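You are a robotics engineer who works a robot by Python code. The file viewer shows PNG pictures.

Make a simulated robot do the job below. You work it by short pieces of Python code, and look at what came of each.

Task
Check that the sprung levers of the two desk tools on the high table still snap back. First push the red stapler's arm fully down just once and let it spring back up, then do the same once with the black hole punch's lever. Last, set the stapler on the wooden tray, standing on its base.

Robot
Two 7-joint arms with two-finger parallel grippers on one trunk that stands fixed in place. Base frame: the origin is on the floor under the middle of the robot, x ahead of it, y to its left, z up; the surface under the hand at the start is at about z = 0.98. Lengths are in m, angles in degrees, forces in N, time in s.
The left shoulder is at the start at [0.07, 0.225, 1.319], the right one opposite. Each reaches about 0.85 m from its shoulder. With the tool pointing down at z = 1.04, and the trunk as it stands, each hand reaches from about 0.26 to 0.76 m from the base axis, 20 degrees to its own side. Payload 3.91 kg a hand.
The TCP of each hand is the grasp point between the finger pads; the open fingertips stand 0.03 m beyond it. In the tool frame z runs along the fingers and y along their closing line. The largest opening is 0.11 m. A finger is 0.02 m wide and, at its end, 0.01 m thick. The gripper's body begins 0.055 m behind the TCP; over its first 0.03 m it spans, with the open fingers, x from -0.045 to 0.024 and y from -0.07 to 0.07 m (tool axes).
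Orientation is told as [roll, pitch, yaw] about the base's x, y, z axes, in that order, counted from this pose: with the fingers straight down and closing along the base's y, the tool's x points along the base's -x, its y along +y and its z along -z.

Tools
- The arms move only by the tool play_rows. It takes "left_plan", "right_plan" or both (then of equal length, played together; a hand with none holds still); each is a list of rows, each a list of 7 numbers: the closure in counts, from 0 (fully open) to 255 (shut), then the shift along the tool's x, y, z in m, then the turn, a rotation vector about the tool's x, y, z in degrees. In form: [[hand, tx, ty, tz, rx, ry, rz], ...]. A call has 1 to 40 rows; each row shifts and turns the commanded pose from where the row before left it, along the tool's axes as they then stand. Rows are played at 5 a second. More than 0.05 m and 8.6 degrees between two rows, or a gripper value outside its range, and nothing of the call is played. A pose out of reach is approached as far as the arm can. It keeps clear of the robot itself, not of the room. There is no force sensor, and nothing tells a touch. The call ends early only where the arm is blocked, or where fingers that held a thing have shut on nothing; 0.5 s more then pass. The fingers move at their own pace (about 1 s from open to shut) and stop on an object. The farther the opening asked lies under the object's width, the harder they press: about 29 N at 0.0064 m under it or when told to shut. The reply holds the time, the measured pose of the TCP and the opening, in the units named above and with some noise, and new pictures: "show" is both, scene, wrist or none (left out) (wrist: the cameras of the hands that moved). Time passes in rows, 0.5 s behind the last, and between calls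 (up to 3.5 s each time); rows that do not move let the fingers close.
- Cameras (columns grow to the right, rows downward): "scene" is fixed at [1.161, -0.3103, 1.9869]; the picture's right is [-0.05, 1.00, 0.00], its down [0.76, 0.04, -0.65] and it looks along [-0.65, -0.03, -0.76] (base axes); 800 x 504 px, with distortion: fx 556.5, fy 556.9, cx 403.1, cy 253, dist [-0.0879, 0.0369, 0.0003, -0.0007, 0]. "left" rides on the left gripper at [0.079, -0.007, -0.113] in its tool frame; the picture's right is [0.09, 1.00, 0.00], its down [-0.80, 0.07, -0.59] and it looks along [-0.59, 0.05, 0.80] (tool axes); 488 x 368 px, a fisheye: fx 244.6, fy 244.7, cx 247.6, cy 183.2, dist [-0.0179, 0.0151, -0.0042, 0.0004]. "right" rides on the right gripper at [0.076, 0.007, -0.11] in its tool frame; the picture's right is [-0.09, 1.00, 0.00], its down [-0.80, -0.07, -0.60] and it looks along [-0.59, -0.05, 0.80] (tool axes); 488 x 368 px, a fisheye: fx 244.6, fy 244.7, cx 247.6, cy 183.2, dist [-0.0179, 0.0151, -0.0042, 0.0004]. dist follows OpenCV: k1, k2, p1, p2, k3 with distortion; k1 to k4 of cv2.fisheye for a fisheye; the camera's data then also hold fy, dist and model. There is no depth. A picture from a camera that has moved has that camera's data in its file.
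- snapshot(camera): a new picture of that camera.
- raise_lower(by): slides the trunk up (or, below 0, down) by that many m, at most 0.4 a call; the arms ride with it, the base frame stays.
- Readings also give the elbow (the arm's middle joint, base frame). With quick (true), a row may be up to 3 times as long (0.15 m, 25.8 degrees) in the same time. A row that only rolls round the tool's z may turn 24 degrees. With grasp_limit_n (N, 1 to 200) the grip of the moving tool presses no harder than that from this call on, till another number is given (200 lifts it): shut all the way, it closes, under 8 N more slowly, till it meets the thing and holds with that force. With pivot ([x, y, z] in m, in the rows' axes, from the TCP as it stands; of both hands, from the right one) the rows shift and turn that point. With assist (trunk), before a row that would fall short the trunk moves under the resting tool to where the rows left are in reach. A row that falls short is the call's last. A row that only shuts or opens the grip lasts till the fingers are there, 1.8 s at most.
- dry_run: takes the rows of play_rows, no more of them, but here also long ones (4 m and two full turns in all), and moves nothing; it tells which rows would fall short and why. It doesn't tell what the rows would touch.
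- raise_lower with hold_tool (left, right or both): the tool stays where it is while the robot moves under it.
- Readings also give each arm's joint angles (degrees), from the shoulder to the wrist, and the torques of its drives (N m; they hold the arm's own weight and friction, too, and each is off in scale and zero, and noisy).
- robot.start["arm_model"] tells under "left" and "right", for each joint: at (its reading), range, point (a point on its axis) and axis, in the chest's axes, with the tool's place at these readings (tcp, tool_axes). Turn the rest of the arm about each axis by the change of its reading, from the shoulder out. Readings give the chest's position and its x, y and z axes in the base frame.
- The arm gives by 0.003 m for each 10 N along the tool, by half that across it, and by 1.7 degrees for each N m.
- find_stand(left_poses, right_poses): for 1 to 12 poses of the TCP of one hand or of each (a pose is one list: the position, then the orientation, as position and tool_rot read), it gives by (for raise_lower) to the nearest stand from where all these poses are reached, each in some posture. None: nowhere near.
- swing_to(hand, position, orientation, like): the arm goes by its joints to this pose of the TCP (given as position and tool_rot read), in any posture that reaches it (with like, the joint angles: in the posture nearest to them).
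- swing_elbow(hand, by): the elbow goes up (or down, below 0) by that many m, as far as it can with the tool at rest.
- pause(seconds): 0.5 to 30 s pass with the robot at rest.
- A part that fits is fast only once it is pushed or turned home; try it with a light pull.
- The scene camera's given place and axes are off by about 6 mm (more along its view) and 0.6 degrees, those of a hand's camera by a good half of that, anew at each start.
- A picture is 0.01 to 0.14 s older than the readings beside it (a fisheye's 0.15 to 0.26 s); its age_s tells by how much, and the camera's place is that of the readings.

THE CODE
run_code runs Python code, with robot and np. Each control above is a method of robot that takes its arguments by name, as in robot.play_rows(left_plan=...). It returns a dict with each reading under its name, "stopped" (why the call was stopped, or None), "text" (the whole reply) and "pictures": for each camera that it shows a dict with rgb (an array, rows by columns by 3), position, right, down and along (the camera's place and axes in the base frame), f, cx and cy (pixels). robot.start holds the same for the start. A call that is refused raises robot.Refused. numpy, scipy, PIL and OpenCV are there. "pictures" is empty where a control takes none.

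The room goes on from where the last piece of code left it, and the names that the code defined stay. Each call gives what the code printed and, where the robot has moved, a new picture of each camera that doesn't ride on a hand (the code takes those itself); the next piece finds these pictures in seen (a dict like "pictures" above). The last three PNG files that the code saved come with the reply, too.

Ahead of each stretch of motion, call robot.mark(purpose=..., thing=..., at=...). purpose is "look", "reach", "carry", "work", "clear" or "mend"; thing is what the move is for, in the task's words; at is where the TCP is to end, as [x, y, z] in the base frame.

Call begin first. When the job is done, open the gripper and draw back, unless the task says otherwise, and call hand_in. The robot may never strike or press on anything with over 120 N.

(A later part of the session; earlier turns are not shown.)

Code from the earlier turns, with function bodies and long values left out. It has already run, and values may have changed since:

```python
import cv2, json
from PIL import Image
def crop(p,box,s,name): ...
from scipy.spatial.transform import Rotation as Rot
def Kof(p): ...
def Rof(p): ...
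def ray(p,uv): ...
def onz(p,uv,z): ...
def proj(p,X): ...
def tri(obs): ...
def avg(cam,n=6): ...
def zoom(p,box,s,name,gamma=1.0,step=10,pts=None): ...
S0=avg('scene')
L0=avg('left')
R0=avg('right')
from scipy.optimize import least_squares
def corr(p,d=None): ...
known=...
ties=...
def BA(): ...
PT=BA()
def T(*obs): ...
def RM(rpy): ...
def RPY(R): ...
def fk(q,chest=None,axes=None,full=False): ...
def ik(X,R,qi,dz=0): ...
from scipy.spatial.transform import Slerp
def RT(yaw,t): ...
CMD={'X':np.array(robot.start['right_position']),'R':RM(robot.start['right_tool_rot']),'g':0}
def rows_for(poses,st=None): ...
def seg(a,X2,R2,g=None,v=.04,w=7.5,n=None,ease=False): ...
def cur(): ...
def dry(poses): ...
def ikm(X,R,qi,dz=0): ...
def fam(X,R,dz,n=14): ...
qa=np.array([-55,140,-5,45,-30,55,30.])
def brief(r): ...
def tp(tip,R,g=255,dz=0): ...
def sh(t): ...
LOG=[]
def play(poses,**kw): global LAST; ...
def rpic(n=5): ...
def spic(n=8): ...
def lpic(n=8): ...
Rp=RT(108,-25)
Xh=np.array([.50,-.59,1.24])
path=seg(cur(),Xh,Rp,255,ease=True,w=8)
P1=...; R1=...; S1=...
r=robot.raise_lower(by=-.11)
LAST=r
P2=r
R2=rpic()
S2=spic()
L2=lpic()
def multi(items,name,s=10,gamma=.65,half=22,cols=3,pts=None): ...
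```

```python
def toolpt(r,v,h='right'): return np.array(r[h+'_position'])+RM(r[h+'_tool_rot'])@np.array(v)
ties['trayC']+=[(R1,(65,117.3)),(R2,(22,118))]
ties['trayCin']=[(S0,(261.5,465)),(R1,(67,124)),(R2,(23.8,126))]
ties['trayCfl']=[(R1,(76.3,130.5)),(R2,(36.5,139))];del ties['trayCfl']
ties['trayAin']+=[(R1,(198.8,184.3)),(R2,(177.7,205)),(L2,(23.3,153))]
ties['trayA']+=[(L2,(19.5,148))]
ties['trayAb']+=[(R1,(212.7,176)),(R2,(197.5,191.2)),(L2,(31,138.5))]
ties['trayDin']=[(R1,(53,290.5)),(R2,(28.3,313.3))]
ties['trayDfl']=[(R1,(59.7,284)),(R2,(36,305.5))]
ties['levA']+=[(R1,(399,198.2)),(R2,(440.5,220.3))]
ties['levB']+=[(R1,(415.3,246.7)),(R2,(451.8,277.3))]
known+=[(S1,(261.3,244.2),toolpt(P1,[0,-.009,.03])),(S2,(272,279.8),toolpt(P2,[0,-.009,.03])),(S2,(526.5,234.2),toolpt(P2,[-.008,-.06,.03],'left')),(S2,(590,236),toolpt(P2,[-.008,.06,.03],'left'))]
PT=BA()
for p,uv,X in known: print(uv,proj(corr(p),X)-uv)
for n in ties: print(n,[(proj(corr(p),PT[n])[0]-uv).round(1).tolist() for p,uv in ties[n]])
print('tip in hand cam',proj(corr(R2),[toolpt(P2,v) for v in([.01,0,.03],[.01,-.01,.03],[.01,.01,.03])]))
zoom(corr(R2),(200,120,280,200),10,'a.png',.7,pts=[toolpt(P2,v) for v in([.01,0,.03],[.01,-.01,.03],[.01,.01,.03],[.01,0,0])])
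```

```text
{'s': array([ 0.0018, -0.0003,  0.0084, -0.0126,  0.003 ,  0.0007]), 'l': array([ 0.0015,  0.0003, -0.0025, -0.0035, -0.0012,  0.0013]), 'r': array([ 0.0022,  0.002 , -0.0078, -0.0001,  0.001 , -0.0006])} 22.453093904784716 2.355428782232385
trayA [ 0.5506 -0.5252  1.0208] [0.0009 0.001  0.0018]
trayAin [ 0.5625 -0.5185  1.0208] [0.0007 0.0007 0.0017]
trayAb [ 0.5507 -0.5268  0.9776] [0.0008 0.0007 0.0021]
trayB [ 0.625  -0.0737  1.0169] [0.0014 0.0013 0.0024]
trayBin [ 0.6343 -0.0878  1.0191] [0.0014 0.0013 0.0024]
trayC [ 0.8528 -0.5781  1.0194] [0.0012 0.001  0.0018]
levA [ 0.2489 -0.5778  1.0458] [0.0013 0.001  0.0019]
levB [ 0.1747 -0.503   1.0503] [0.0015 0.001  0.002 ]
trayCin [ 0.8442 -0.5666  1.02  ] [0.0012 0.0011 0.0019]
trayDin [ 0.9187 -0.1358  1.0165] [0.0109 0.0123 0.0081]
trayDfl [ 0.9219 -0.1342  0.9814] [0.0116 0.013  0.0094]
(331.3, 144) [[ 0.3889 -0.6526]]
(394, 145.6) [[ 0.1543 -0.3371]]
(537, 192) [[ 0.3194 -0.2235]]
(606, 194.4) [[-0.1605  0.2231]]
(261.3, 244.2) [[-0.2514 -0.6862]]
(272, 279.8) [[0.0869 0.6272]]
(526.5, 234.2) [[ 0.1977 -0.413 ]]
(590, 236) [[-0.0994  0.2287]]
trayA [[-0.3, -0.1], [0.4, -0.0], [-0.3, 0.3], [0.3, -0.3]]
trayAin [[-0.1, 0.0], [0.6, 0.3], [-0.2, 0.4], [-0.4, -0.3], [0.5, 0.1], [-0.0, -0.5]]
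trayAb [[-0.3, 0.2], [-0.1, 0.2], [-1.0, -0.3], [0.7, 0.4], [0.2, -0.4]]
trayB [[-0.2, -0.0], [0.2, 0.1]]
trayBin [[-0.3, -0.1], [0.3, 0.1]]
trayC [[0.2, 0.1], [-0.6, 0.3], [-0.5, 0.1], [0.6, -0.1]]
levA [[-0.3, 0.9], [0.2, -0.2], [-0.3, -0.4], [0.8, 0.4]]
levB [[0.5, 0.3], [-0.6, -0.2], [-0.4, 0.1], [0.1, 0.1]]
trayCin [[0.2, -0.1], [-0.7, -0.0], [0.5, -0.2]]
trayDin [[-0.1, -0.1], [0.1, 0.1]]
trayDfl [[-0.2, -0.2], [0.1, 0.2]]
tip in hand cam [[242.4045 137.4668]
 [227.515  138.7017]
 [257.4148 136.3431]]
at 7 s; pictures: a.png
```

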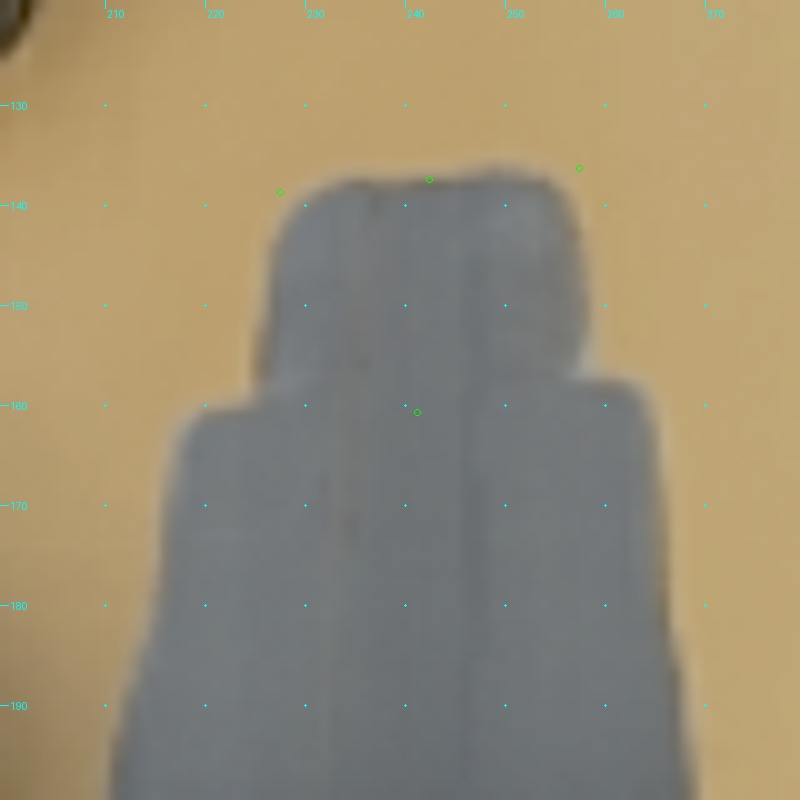

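```python
ZT=.977
for uv in [(217.3,23),(212,55),(207,85),(203,120),(196,126.8),(180,126)]:print('R2',uv,onz(corr(R2),uv,ZT+.002),onz(corr(R2),uv,ZT+.008))
for uv in [(206,353.8),(235,352.7),(267,351.2)]:print('S',uv,onz(corr(S0),uv,ZT+.002))
print(onz(corr(S0),(273.7,343),ZT+.002),onz(corr(S0),(269,334.5),ZT+.008))
def redc(p,box):
    a=cv2.resize(p['rgb'][box[1]:box[3],box[0]:box[2]],None,fx=4,fy=4,interpolation=cv2.INTER_CUBIC).astype(float)
    m=((a[...,1]/(a[...,0]+1)<.62)&(a[...,0]>70)).astype(np.uint8)
    c=max(cv2.findContours(m,cv2.RETR_EXTERNAL,cv2.CHAIN_APPROX_NONE)[0],key=cv2.contourArea)[:,0]
    return (c+.5)/4-.5+box[:2]
views=[(S0,redc(S0,(190,315,275,355))),(R1,redc(R1,(180,30,235,135))),(R2,redc(R2,(150,0,225,130))),(L0,redc(L0,(0,125,40,155)))]
ang=np.linspace(0,2*np.pi,48,endpoint=False);DIR=np.c_[np.cos(ang),np.sin(ang)]
def cap(x):
    cx,cy,yaw,Lh,w,z0,sl,cv,h,rr=x
    u=np.array([np.cos(yaw),np.sin(yaw),0]);v=np.array([-u[1],u[0],0]);pts=[]
    for s in np.linspace(-1,1,13):
        a=s*(Lh-rr)
        for sg in(-1,1):
            for az in np.linspace(0,2*np.pi,16,endpoint=False):
                e=np.cos(az)*u+np.sin(az)*v;c=np.array([cx,cy,0])+a*u+sg*(w-rr)*v
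                for el in(0,.4,.8,1.2,1.57): pts.append(c+e*rr*np.cos(el)+[0,0,z0+sl*s-cv*s*s-rr+rr*np.sin(el)])
                pts.append(c+e*rr+[0,0,z0+sl*s-h])
    return np.array(pts)
def f(x):
    Xs=cap(x);return np.concatenate([(proj(corr(p),Xs)@DIR.T).max(0)-(c@DIR.T).max(0) for p,c in views])
o=least_squares(f,[.586,-.675,np.radians(95),.066,.015,1.035,.005,.003,.016,.007],x_scale=[.01,.01,.1]+[.01]*7,max_nfev=25);CAP=o.x
print(CAP,np.degrees(CAP[2]),np.std(o.fun))
```

```text
R2 (217.3, 23) [ 0.5772 -0.7437  0.979 ] [ 0.5756 -0.7411  0.985 ]
R2 (212, 55) [ 0.5721 -0.6983  0.979 ] [ 0.5705 -0.6965  0.985 ]
R2 (207, 85) [ 0.5684 -0.6589  0.979 ] [ 0.5669 -0.658   0.985 ]
R2 (203, 120) [ 0.563  -0.6156  0.979 ] [ 0.5616 -0.6156  0.985 ]
R2 (196, 126.8) [ 0.5697 -0.6057  0.979 ] [ 0.5682 -0.6059  0.985 ]
R2 (180, 126) [ 0.5902 -0.6027  0.979 ] [ 0.5883 -0.6029  0.985 ]
S (206, 353.8) [ 0.6122 -0.7392  0.979 ]
S (235, 352.7) [ 0.6061 -0.6795  0.979 ]
S (267, 351.2) [ 0.5987 -0.614   0.979 ]
[ 0.5787 -0.6039  0.979 ] [ 0.5625 -0.6159  0.985 ]
[ 0.5874 -0.6804  1.6823  0.0706  0.0161  1.0355  0.0091  0.0083  0.0204
  0.0096] 96.38694530009305 0.8674057921156308
at 7 s; pictures: none, as the robot has not moved
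```

```python
SC=np.array([.5877,-.6804,0]);sy=np.radians(96.3);SU=np.array([np.cos(sy),np.sin(sy),0]);SV=np.array([-SU[1],SU[0],0]);EZ=np.array([0,0,1.])
OFF=np.array([-.002,.001,.0018])
EDGE=np.array([-.009,0,.0295])
def ep(P,R,g=255,e=None): return (np.array(P)-R@(EDGE if e is None else e)-OFF,R,g)
def sp(z): return SC+SU*(.049+.2*max(0,1.037-z))+EZ*z
a=cur();b=ep(sp(1.046),Rp);ctrl=b[0]+[-.003,0,.04]
path=[]
for s in [.17,.37,.56,.73,.88,1]: path.append(((1-s)**2*a[0]+2*s*(1-s)*ctrl+s*s*b[0],Rp,255))
print(dry(path+[ep(sp(1.005),Rp)]))
robot.mark(purpose='reach',thing="red stapler's arm",at=[float(v) for v in b[0]])
P3=play(path);R3=rpic();S3=spic();L3=lpic()
print('edge',toolpt(P3,EDGE),sp(1.046))
zoom(corr(R3),(120,0,360,230),4,'a.png',.7,pts=[sp(1.037)])
zoom(corr(S3),(185,285,300,375),10,'b.png',.7,pts=[sp(1.037)])
rr=robot.snapshot(camera='right');print(rr.keys(),rr['text'])
```

```text
every row is in reach
{'stopped': None, 'clock': 8.3, 'right_position': [0.5811, -0.6271, 1.0766], 'right_tool_rot': [-0.1, 25.1, 107.8], 'right_opening': 0.0, 'right_joint angles': [-51.2, 141.8, 13.2, 51.7, -61.2, 28.6, -9.8], 'right_joint torques': [19.01, 7.71, 2.44, -6.36, 0.25, -0.5, 0.04], 'right_elbow': [0.2666, -0.4078, 1.3455], "right joints allow a turn about the tool's z of": [200.0, -170.0], 'chest position': [0.0049, -0.0046, 1.2092]}
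cmd [ 0.583  -0.6286  1.0747] [  0.  25. 108.]
edge [ 0.5825 -0.6312  1.0461] [ 0.5823 -0.6317  1.046 ]
dict_keys(['stopped', 'text', 'taken', 'pictures']) taken
at 8 s; pictures: scene, a.png, b.png
```

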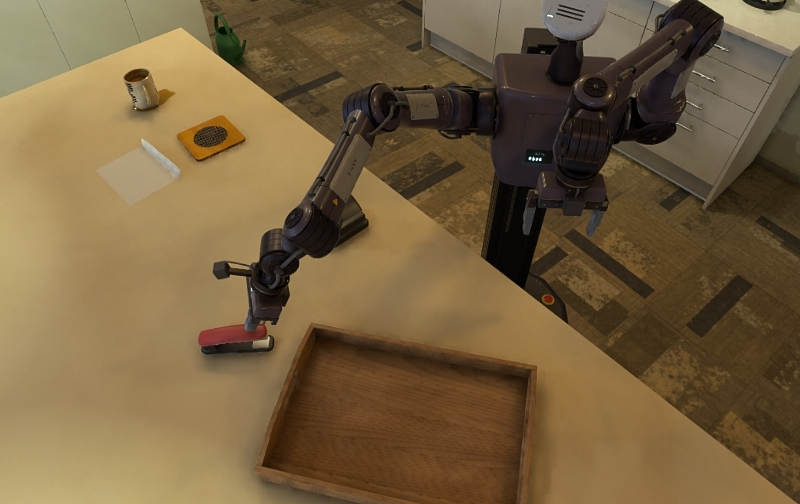

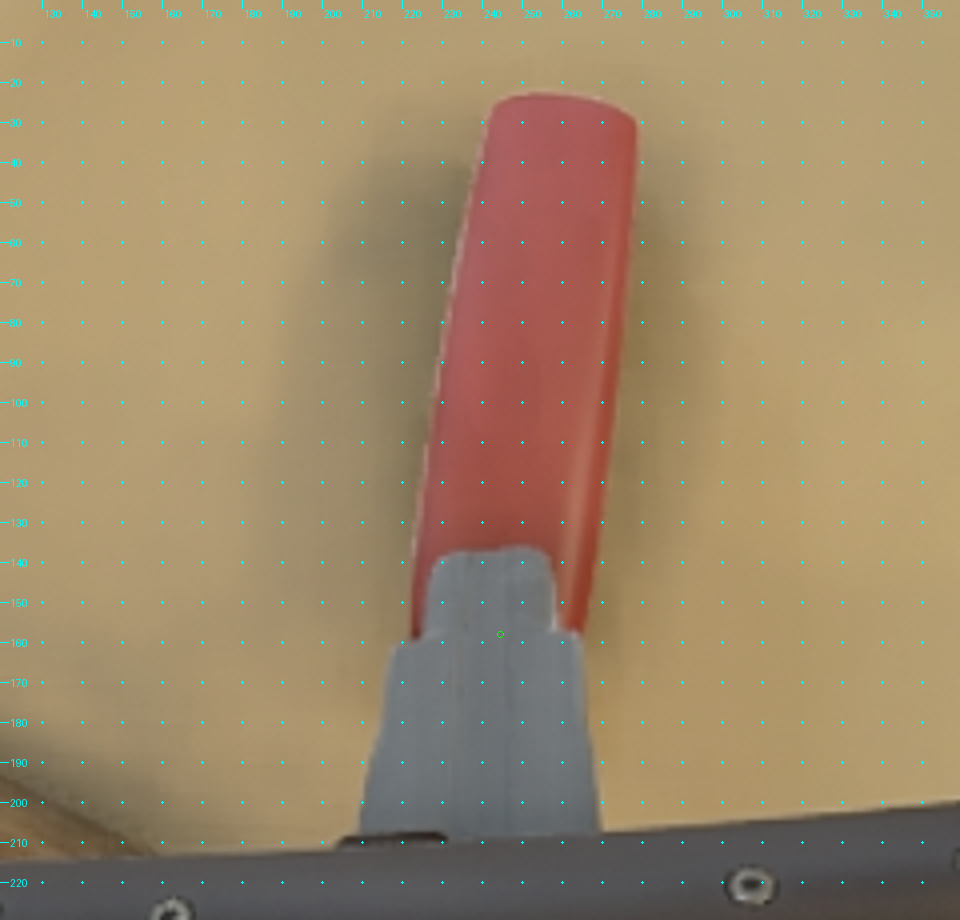

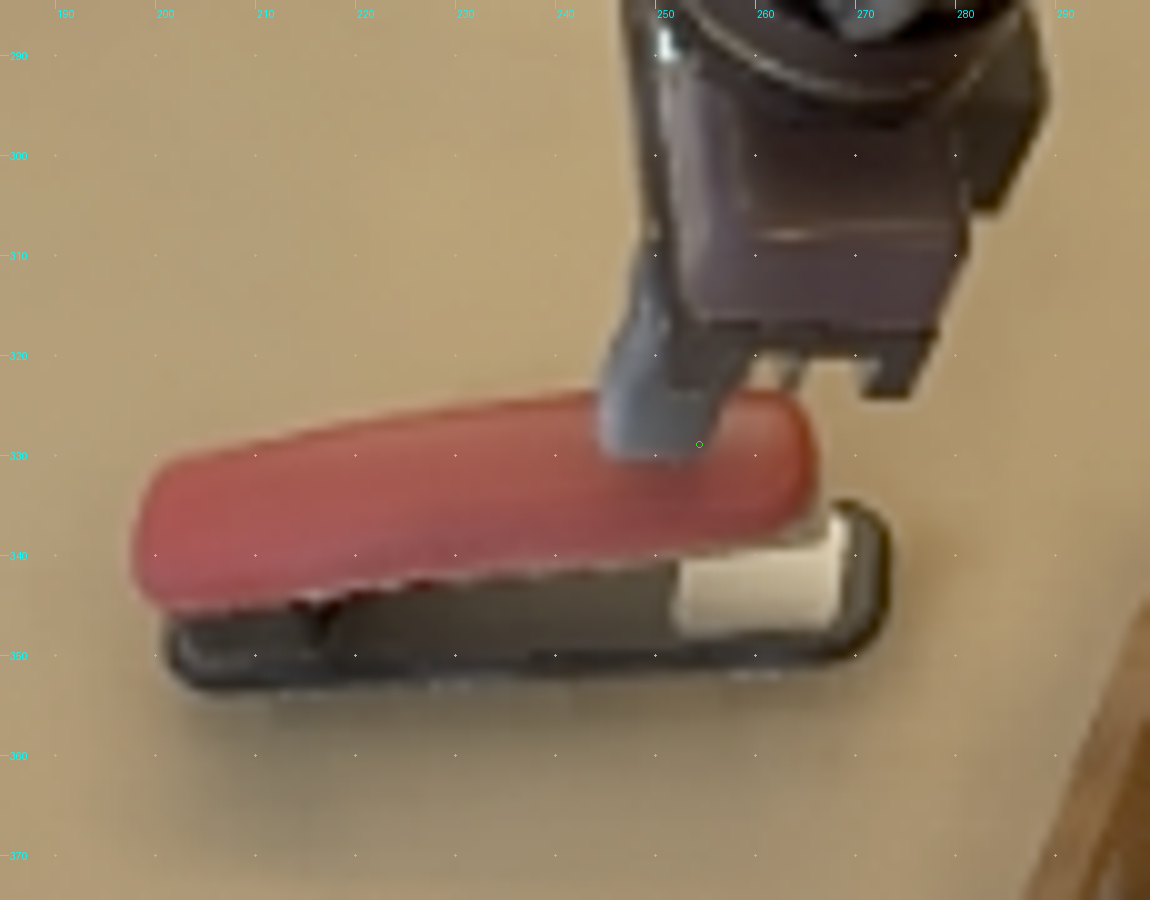

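```python
def force(r,r0,e=None):
    X,R,pts,ax=fk(r['right_joint angles'],r['chest position'],r['chest axes'],full=True);P=X+R@(EDGE if e is None else e)
    J=np.cross(ax,P-pts);dt=np.array(r['right_joint torques'])-np.array(r0['right_joint torques'])
    W=1/np.array([.6,.6,.35,.35,.12,.12,.08])
    F=np.linalg.lstsq(J*W[:,None],-dt*W,rcond=None)[0];return F.round(1)
def rep(r,r0,tgt,e=None):
    m=toolpt(r,EDGE if e is None else e);print('  EDGE',m,'err mm',((m-tgt)*1000).round(1),'F',force(r,r0,e))
robot.mark(purpose='work',thing="red stapler's arm",at=[float(v) for v in ep(sp(1.012),Rp)[0]])
r=play([ep(sp(z),Rp) for z in(1.040,1.034,1.029,1.024)]);rep(r,P3,sp(1.024))
S4=spic();R4=rpic();L4=lpic()
zoom(corr(R4),(120,0,360,230),4,'a.png',.7)
zoom(corr(S4),(185,285,300,375),10,'b.png',.7)
multi([(L3,(22,155)),(L4,(22,155))],'c.png',s=12,cols=2)
```

```text
{'stopped': None, 'clock': 9.5, 'right_position': [0.5797, -0.6237, 1.0564], 'right_tool_rot': [-0.2, 25.2, 107.9], 'right_opening': 0.0, 'right_joint angles': [-52.3, 140.5, 14.1, 53.7, -59.4, 26.2, -7.9], 'right_joint torques': [15.87, 6.73, 1.68, -5.76, -0.01, -0.15, -0.05], 'right_elbow': [0.2687, -0.4107, 1.3359], "right joints allow a turn about the tool's z of": [200.0, -170.0], 'chest position': [0.0046, -0.0032, 1.2088]}
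cmd [ 0.5827 -0.626   1.0527] [  0.  25. 108.]
  EDGE [ 0.5812 -0.6279  1.0259] err mm [-0.9  1.2  1.9] F [0.6 0.6 4.2]
at 10 s; pictures: scene, a.png, b.png, c.png
```

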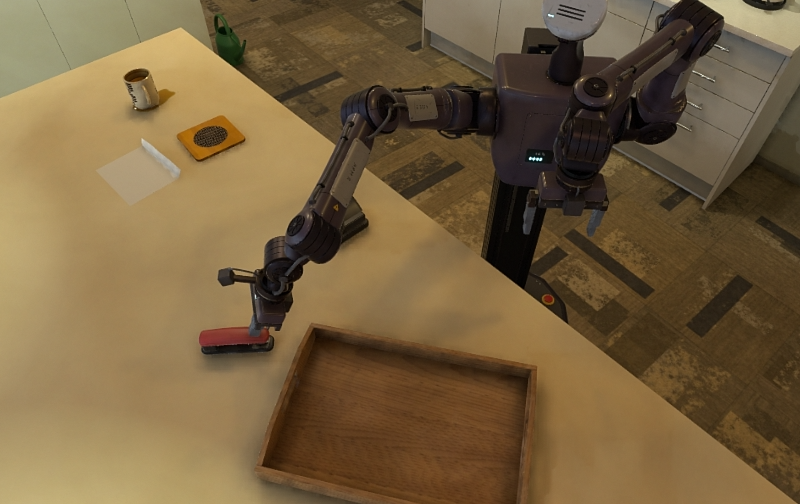

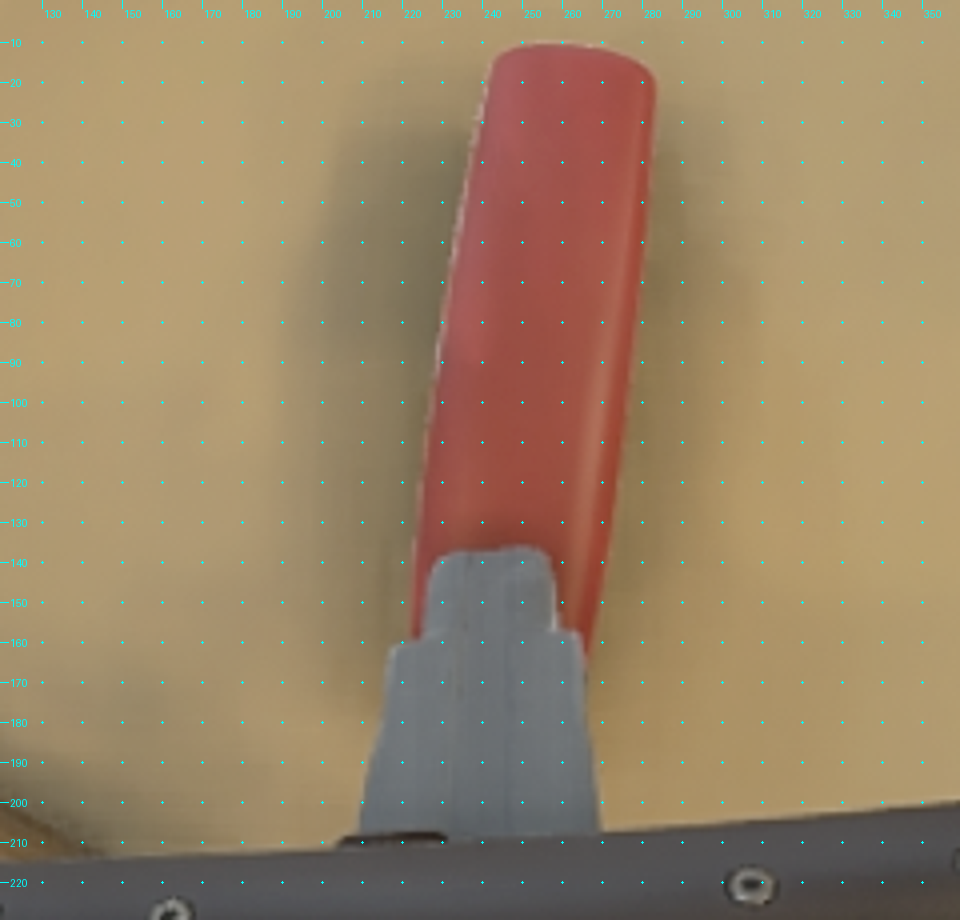

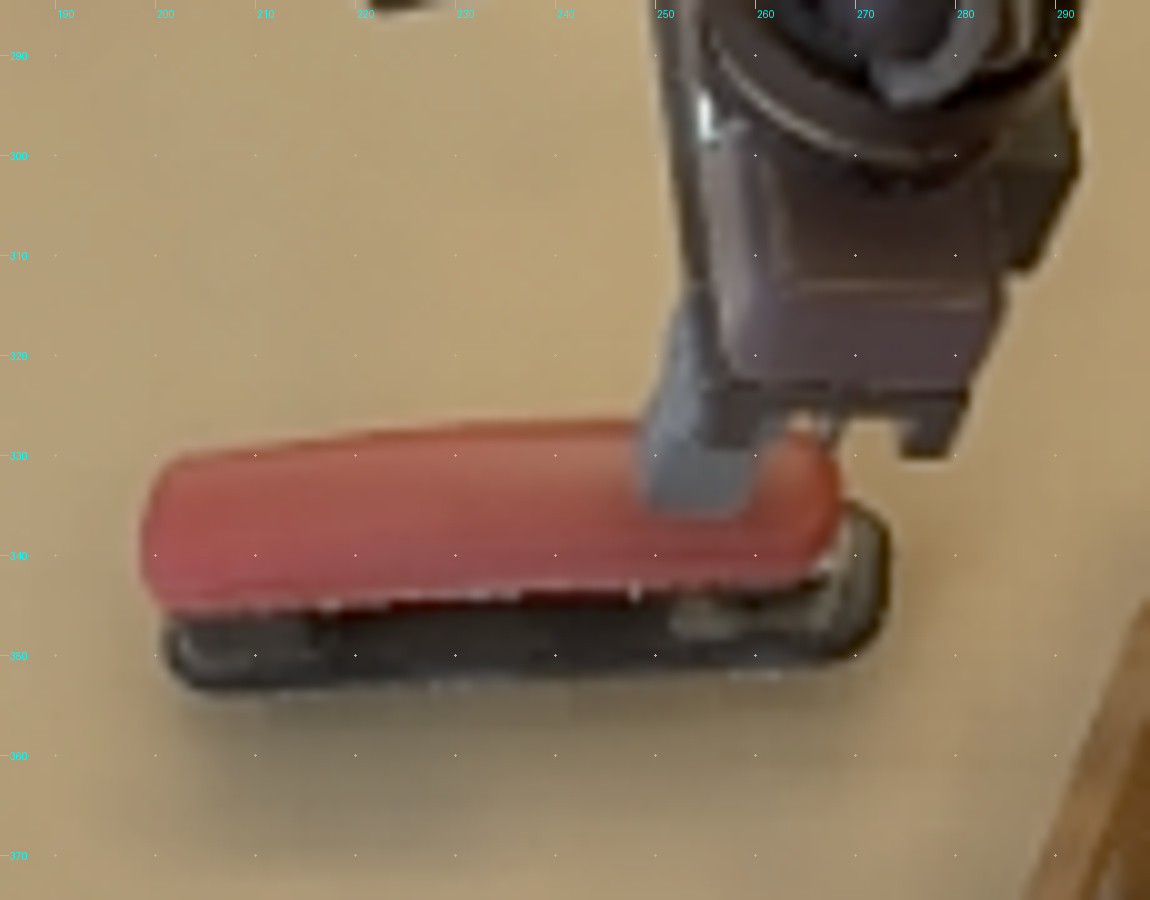

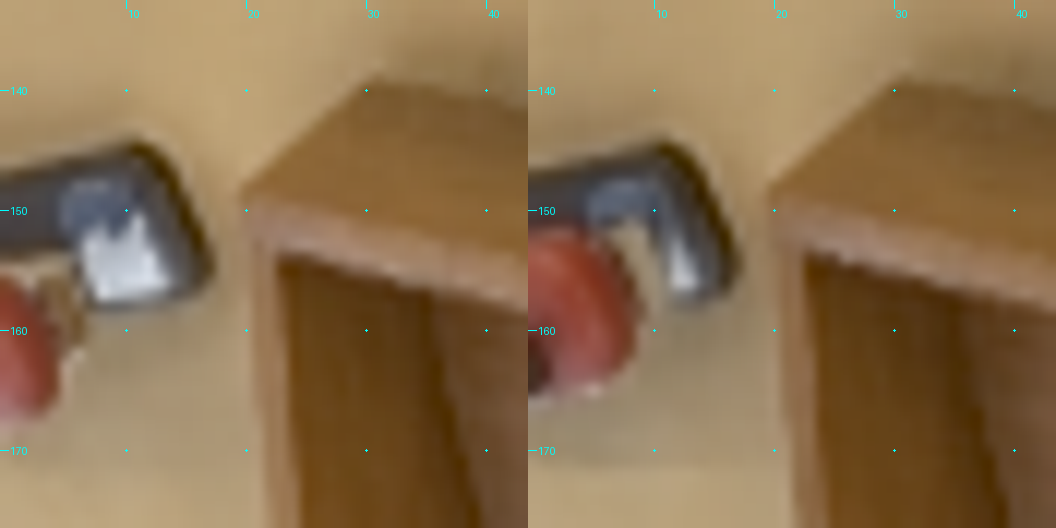

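```python
def sp(z): return SC+SU*(.049+.2*min(.015,max(0,1.037-z)))+EZ*z
r=play([ep(sp(z),Rp) for z in(1.019,1.014)]);rep(r,P3,sp(1.014))
S5=spic();R5=rpic();L5=lpic()
zoom(corr(R5),(120,0,360,230),4,'a.png',.7)
zoom(corr(S5),(185,285,300,375),10,'b.png',.7)
multi([(L4,(22,155)),(L5,(22,155))],'c.png',s=12,cols=2)
```

```text
{'stopped': None, 'clock': 10.2, 'right_position': [0.5793, -0.6234, 1.053], 'right_tool_rot': [-0.5, 25.6, 107.8], 'right_opening': 0.0, 'right_joint angles': [-52.8, 140.2, 14.4, 54.1, -58.7, 25.3, -7.2], 'right_joint torques': [10.06, 4.11, 1.42, -2.48, -0.09, 0.85, 0.08], 'right_elbow': [0.2671, -0.4118, 1.3375], "right joints allow a turn about the tool's z of": [190.0, -170.0], 'chest position': [0.0025, -0.0001, 1.2094]}
cmd [ 0.5827 -0.6256  1.0427] [  0.  25. 108.]
  EDGE [ 0.581  -0.6277  1.0225] err mm [-1.   1.   8.5] F [ 0.2  0.1 15.2]
at 10 s; pictures: scene, a.png, b.png, c.png
```

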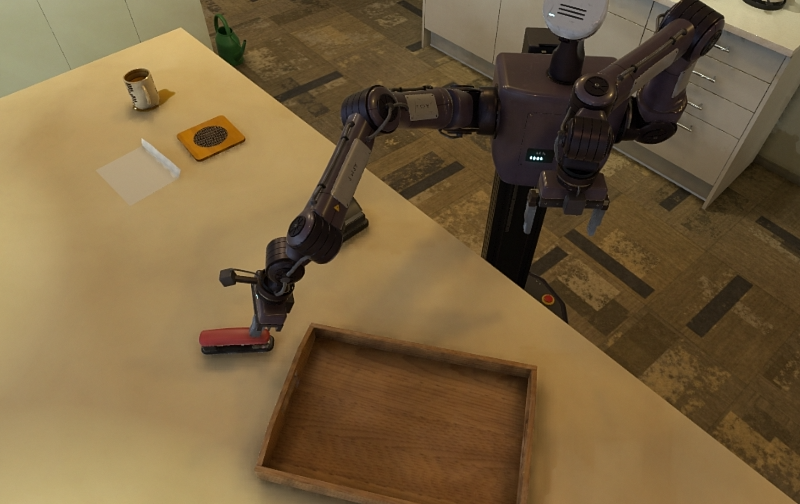

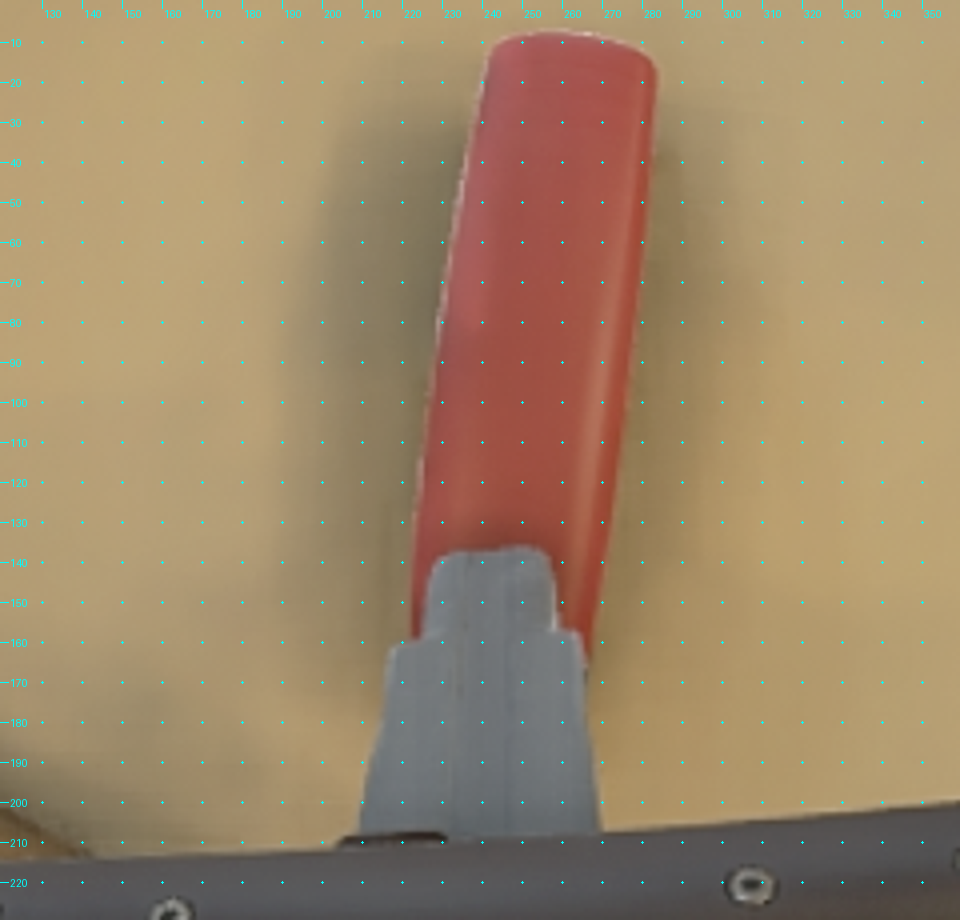

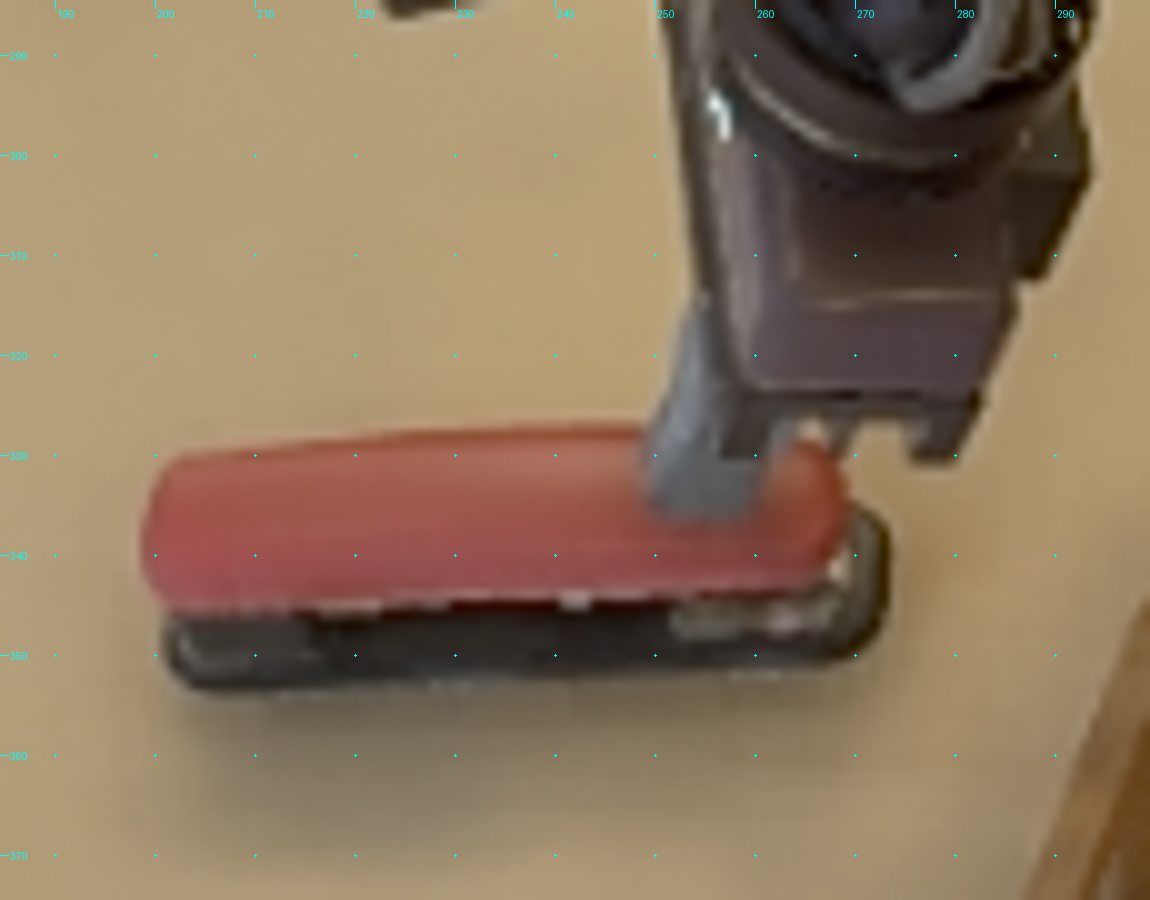

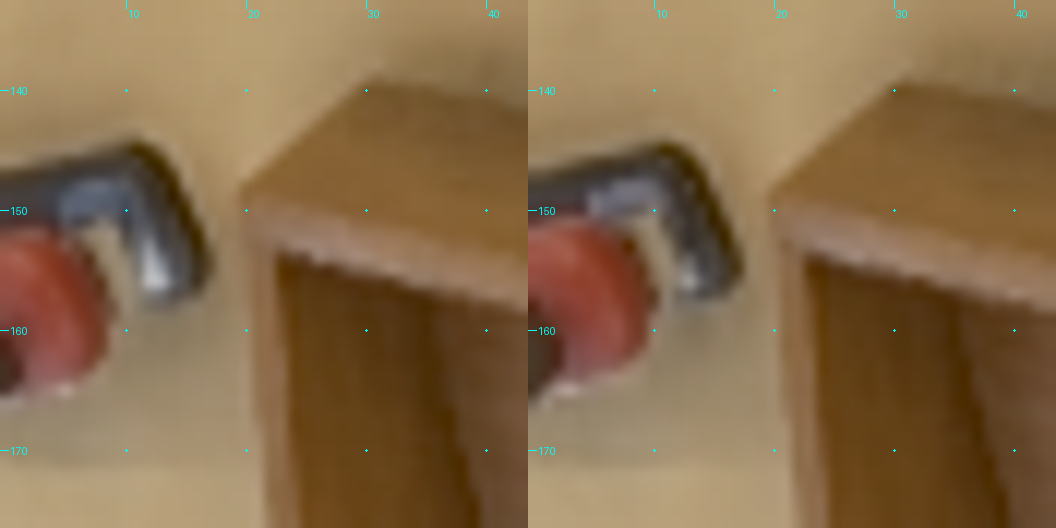

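```python
r=play([ep(sp(z),Rp) for z in(1.008,1.002)]);rep(r,P3,sp(1.002))
S6=spic();R6=rpic();L6=lpic()
zoom(corr(R6),(120,0,360,230),4,'a.png',.7)
zoom(corr(S6),(185,285,300,375),10,'b.png',.7)
multi([(L5,(22,155)),(L6,(22,155))],'c.png',s=12,cols=2)
```

```text
{'stopped': None, 'clock': 11.0, 'right_position': [0.579, -0.623, 1.0527], 'right_tool_rot': [-1.0, 26.5, 107.4], 'right_opening': 0.0, 'right_joint angles': [-53.3, 140.1, 14.6, 54.1, -58.0, 24.3, -6.5], 'right_joint torques': [-0.67, 0.56, 0.86, 4.4, -0.04, 3.22, 0.08], 'right_elbow': [0.272, -0.4146, 1.3327], "right joints allow a turn about the tool's z of": [190.0, -180.0], 'chest position': [-0.0004, 0.002, 1.2097]}
cmd [ 0.5827 -0.6256  1.0307] [  0.  25. 108.]
  EDGE [ 0.581  -0.6277  1.0223] err mm [-1.   1.  20.3] F [-1.  -2.3 35.9]
at 11 s; pictures: scene, a.png, b.png, c.png
```

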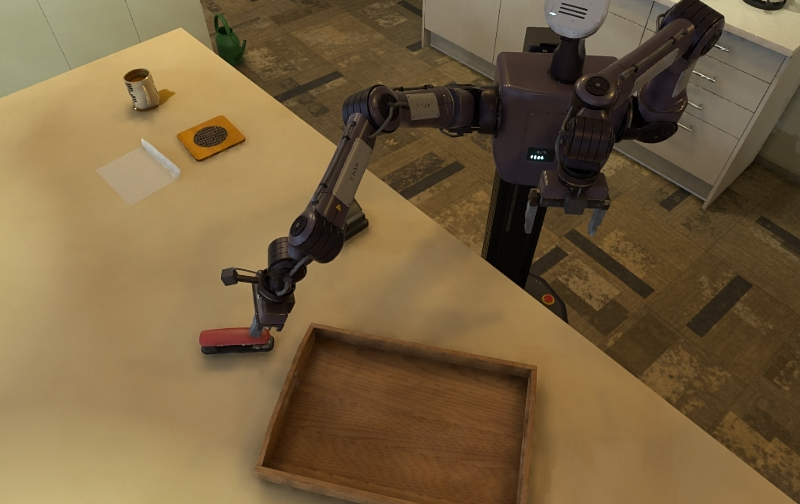

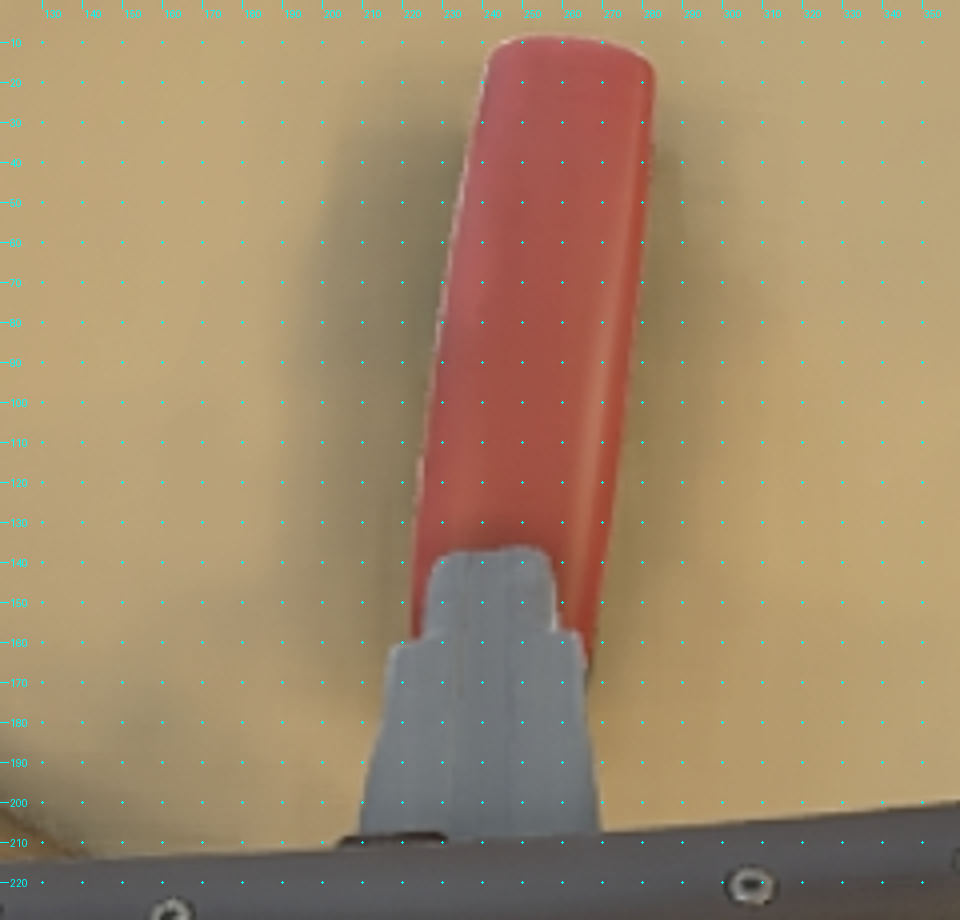

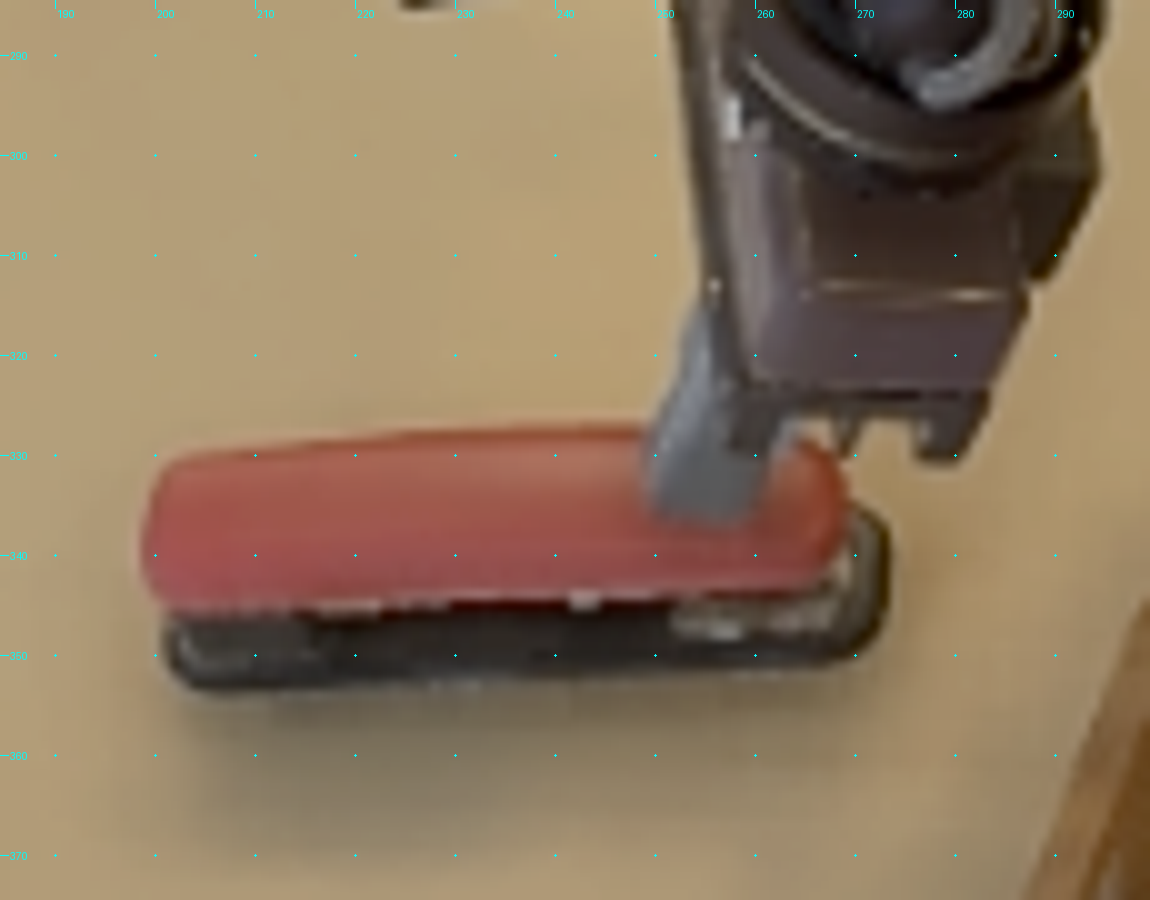

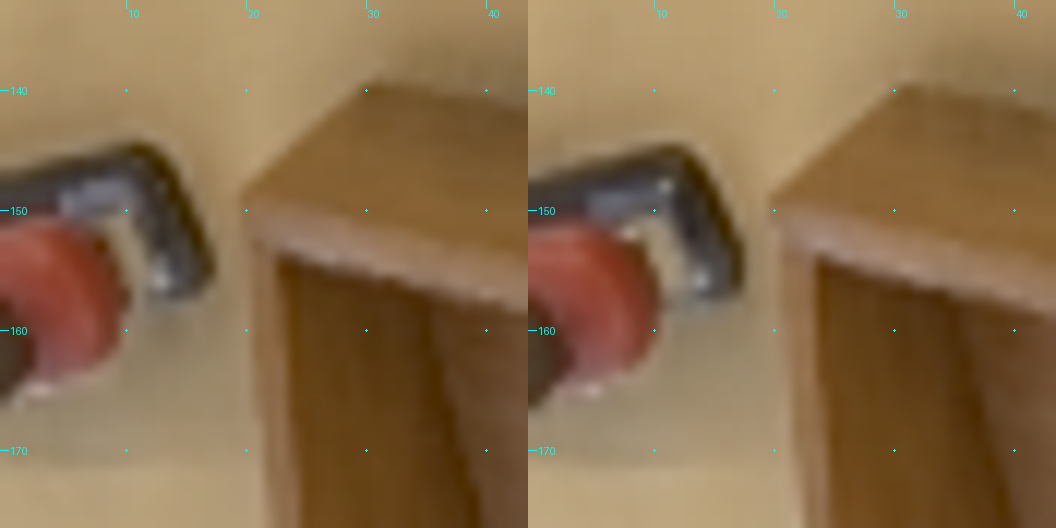

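```python
PM=(PT['levA']+PT['levB'])/2;PM[2]=0
PH=np.array([1,1,0])/2**.5;PA=np.array([1,-1,0])/2**.5
def pl(X): X=np.array(X);return np.array([(X-PM)@PH,(X-PM)@PA,X[2]]).round(4)
def pw(s,a,z): return PM+PH*s+PA*a+EZ*z
for nm,p,uv,z in[('front bot',S0,(338,245),ZT),('front bot',S0,(365,226.8),ZT),('side bot',S0,(310,227),ZT),('side bot',S0,(329,244.3),ZT),('rear top',S0,(312,217.5),ZT+.012),('side bot',R2,(392,219),ZT),('side bot',R2,(412,204.5),ZT),('rear top',R2,(424,211),ZT+.012),('rear top',R2,(428.5,225),ZT+.012),('rear top',R1,(391,197),ZT+.012),('front bot',R0,(205,72),ZT),('front bot',R0,(232,39),ZT),('side',R0,(200,4),ZT+.008),('side',R0,(230,24.5),ZT+.008),('rear corner',R0,(193,.6),ZT+.008)]:
    print(nm,pl(onz(corr(p),uv,z)))
print('levA',pl(PT['levA']),pl(PT['levB']))
def onplane(p,uv,a):
    o,d=ray(corr(p),uv);return o+d*(a-(o-PM)@PA)/(d@PA)
for uv in[(342,184.8),(348,191),(353,197),(357,203),(361.5,210),(364.3,214),(364.5,218)]:print('far edge S',pl(onplane(S0,uv,-.052)))
for uv in[(451,277.5),(440,283.5),(430,287.7),(420,291.3)]:print('far edge R2',pl(onplane(R2,uv,-.052)))
for uv in[(440,220.3),(429,226.5),(412,234.5),(396,242)]:print('near edge R2',pl(onplane(R2,uv,.052)))
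for uv in[(307.5,206.5),(315,216),(328.5,231),(331.5,233.5)]:print('near edge S',pl(onplane(S0,uv,.052)))
print('mid edge',pl(onz(corr(R0),(165.5,25),1.05)))
Rq=RT(135,0);TIP=np.array([0,0,.03])
rel=[ep(sp(z),Rp) for z in(1.016,1.028,1.042)]
print(dry(rel+[ep(sp(1.07),Rp),ep(pw(.02,0,1.07),Rq,e=TIP),ep(pw(.012,0,.99),Rq,e=TIP)]))
```

```text
front bot [0.0914 0.0393 0.977 ]
front bot [ 0.0894 -0.0457  0.977 ]
side bot [-0.0005  0.0545  0.977 ]
side bot [0.0753 0.0538 0.977 ]
rear top [-0.0129  0.0376  0.989 ]
side bot [0.0402 0.0548 0.977 ]
side bot [0.0007 0.0549 0.977 ]
rear top [-0.0101  0.0402  0.989 ]
rear top [-0.0114  0.0125  0.989 ]
rear top [-0.0106  0.03    0.989 ]
front bot [0.094  0.0435 0.977 ]
front bot [ 0.094  -0.0383  0.977 ]
side [ 0.0064 -0.0571  0.985 ]
side [ 0.0739 -0.058   0.985 ]
rear corner [-0.0081 -0.0552  0.985 ]
levA [-0.0002  0.0527  1.0458] [ 0.0002 -0.0527  1.0503]
far edge S [ 0.0003 -0.052   1.0509]
far edge S [ 0.0231 -0.052   1.0464]
far edge S [ 0.0416 -0.052   1.0396]
far edge S [ 0.0559 -0.052   1.0299]
far edge S [ 0.0719 -0.052   1.018 ]
far edge S [ 0.082  -0.052   1.0119]
far edge S [ 0.0816 -0.052   0.9976]
far edge R2 [ 0.0016 -0.052   1.0496]
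far edge R2 [ 0.0205 -0.052   1.045 ]
far edge R2 [ 0.0362 -0.052   1.0393]
far edge R2 [ 0.0512 -0.052   1.0331]
near edge R2 [-0.0003  0.052   1.0427]
near edge R2 [0.0165 0.052  1.0385]
near edge R2 [0.0402 0.052  1.0303]
near edge R2 [0.0626 0.052  1.0235]
near edge S [0.0012 0.052  1.0478]
near edge S [0.0287 0.052  1.0369]
near edge S [0.079  0.052  1.0259]
near edge S [0.0906 0.052  1.0268]
mid edge [-0.005  -0.0012  1.05  ]
every row is in reach
at 11 s; pictures: scene
```

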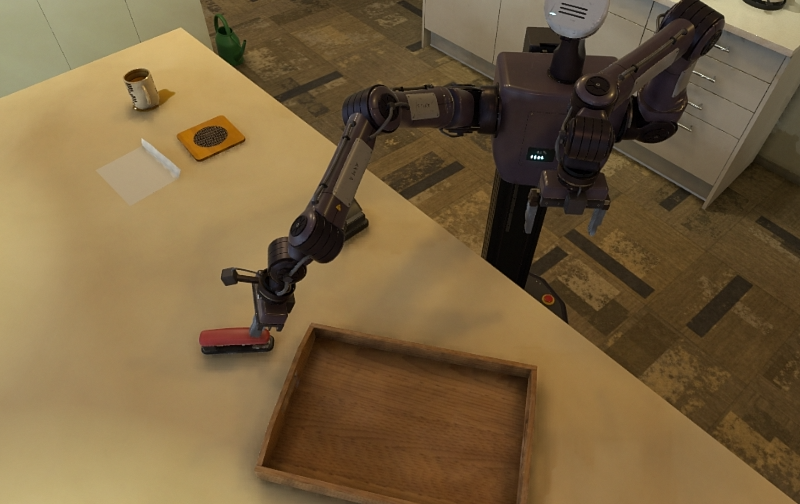

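```python
rel=[ep(sp(z),Rp) for z in(1.016,1.030,1.046,1.066)]
a=rel[-1];b=ep(pw(.021,0,1.060),Rq,e=TIP)
def bez(a,b,c1,c2,n,g=None,r0=0,r1=1):
    ss=np.linspace(0,1,400)[:,None];C=(1-ss)**3*a[0]+3*ss*(1-ss)**2*c1+3*ss*ss*(1-ss)*c2+ss**3*b[0]
    L=np.r_[0,np.cumsum(np.linalg.norm(np.diff(C,axis=0),axis=1))];L/=L[-1];sl=Slerp([0,1],Rot.from_matrix([a[1],b[1]]));out=[]
    for i in range(1,n+1):
        s=i/n;s=min(1,.5*s+.5*(3*s*s-2*s**3))
        out.append((np.array([np.interp(s,L,C[:,k]) for k in range(3)]),sl(np.clip((s-r0)/(r1-r0),0,1)).as_matrix(),b[2] if g is None else g))
    return out
path=bez(a,b,a[0]+[-.05,.01,.04],b[0]+[.03,0,.06],12)
print(dry(rel+path))
if 'every row' in dry(rel+path):
    robot.mark(purpose='clear',thing="red stapler's arm",at=[float(v) for v in a[0]])
    play(rel)
    robot.mark(purpose='reach',thing="black hole punch's lever",at=[float(v) for v in b[0]])
    P7=play(path);print(pl(toolpt(P7,TIP)))
    S7=spic();R7=rpic();L7=lpic()
    zoom(corr(R7),(120,40,380,230),5,'a.png',.55,pts=[pw(.021,0,1.045),pw(.021,.052,1.043),PT['levA']])
    zoom(corr(S7),(185,160,390,375),5,'b.png',.6)
    zoom(corr(L7),(0,0,200,200),5,'c.png',.6)
```

```text
every row is in reach
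{'stopped': None, 'clock': 12.3, 'right_position': [0.5813, -0.6283, 1.0962], 'right_tool_rot': [0.0, 24.9, 107.9], 'right_opening': 0.0, 'right_joint angles': [-49.9, 143.1, 11.5, 50.1, -61.9, 31.3, -11.1], 'right_joint torques': [18.05, 7.86, 2.07, -6.82, 0.28, -0.51, 0.03], 'right_elbow': [0.2686, -0.4028, 1.3498], "right joints allow a turn about the tool's z of": [200.0, -160.0], 'chest position': [0.0059, -0.0033, 1.2091]}
cmd [ 0.583  -0.6286  1.0947] [  0.  25. 108.]
{'stopped': None, 'clock': 15.7, 'right_position': [0.2265, -0.5269, 1.0899], 'right_tool_rot': [0.2, 0.1, 134.8], 'right_opening': 0.0, 'right_joint angles': [37.5, 140.5, -42.9, 120.6, -74.0, 35.2, -42.9], 'right_joint torques': [0.77, 8.96, 5.33, -4.87, 0.1, 0.05, -0.01], 'right_elbow': [-0.0545, -0.4232, 1.3941], "right joints allow a turn about the tool's z of": [210.0, -130.0], 'chest position': [0.0026, -0.0039, 1.2097]}
cmd [ 0.2287 -0.5265  1.0882] [  0.   0. 135.]
[0.0198 0.0009 1.0599]
at 16 s; pictures: scene, a.png, b.png, c.png
```

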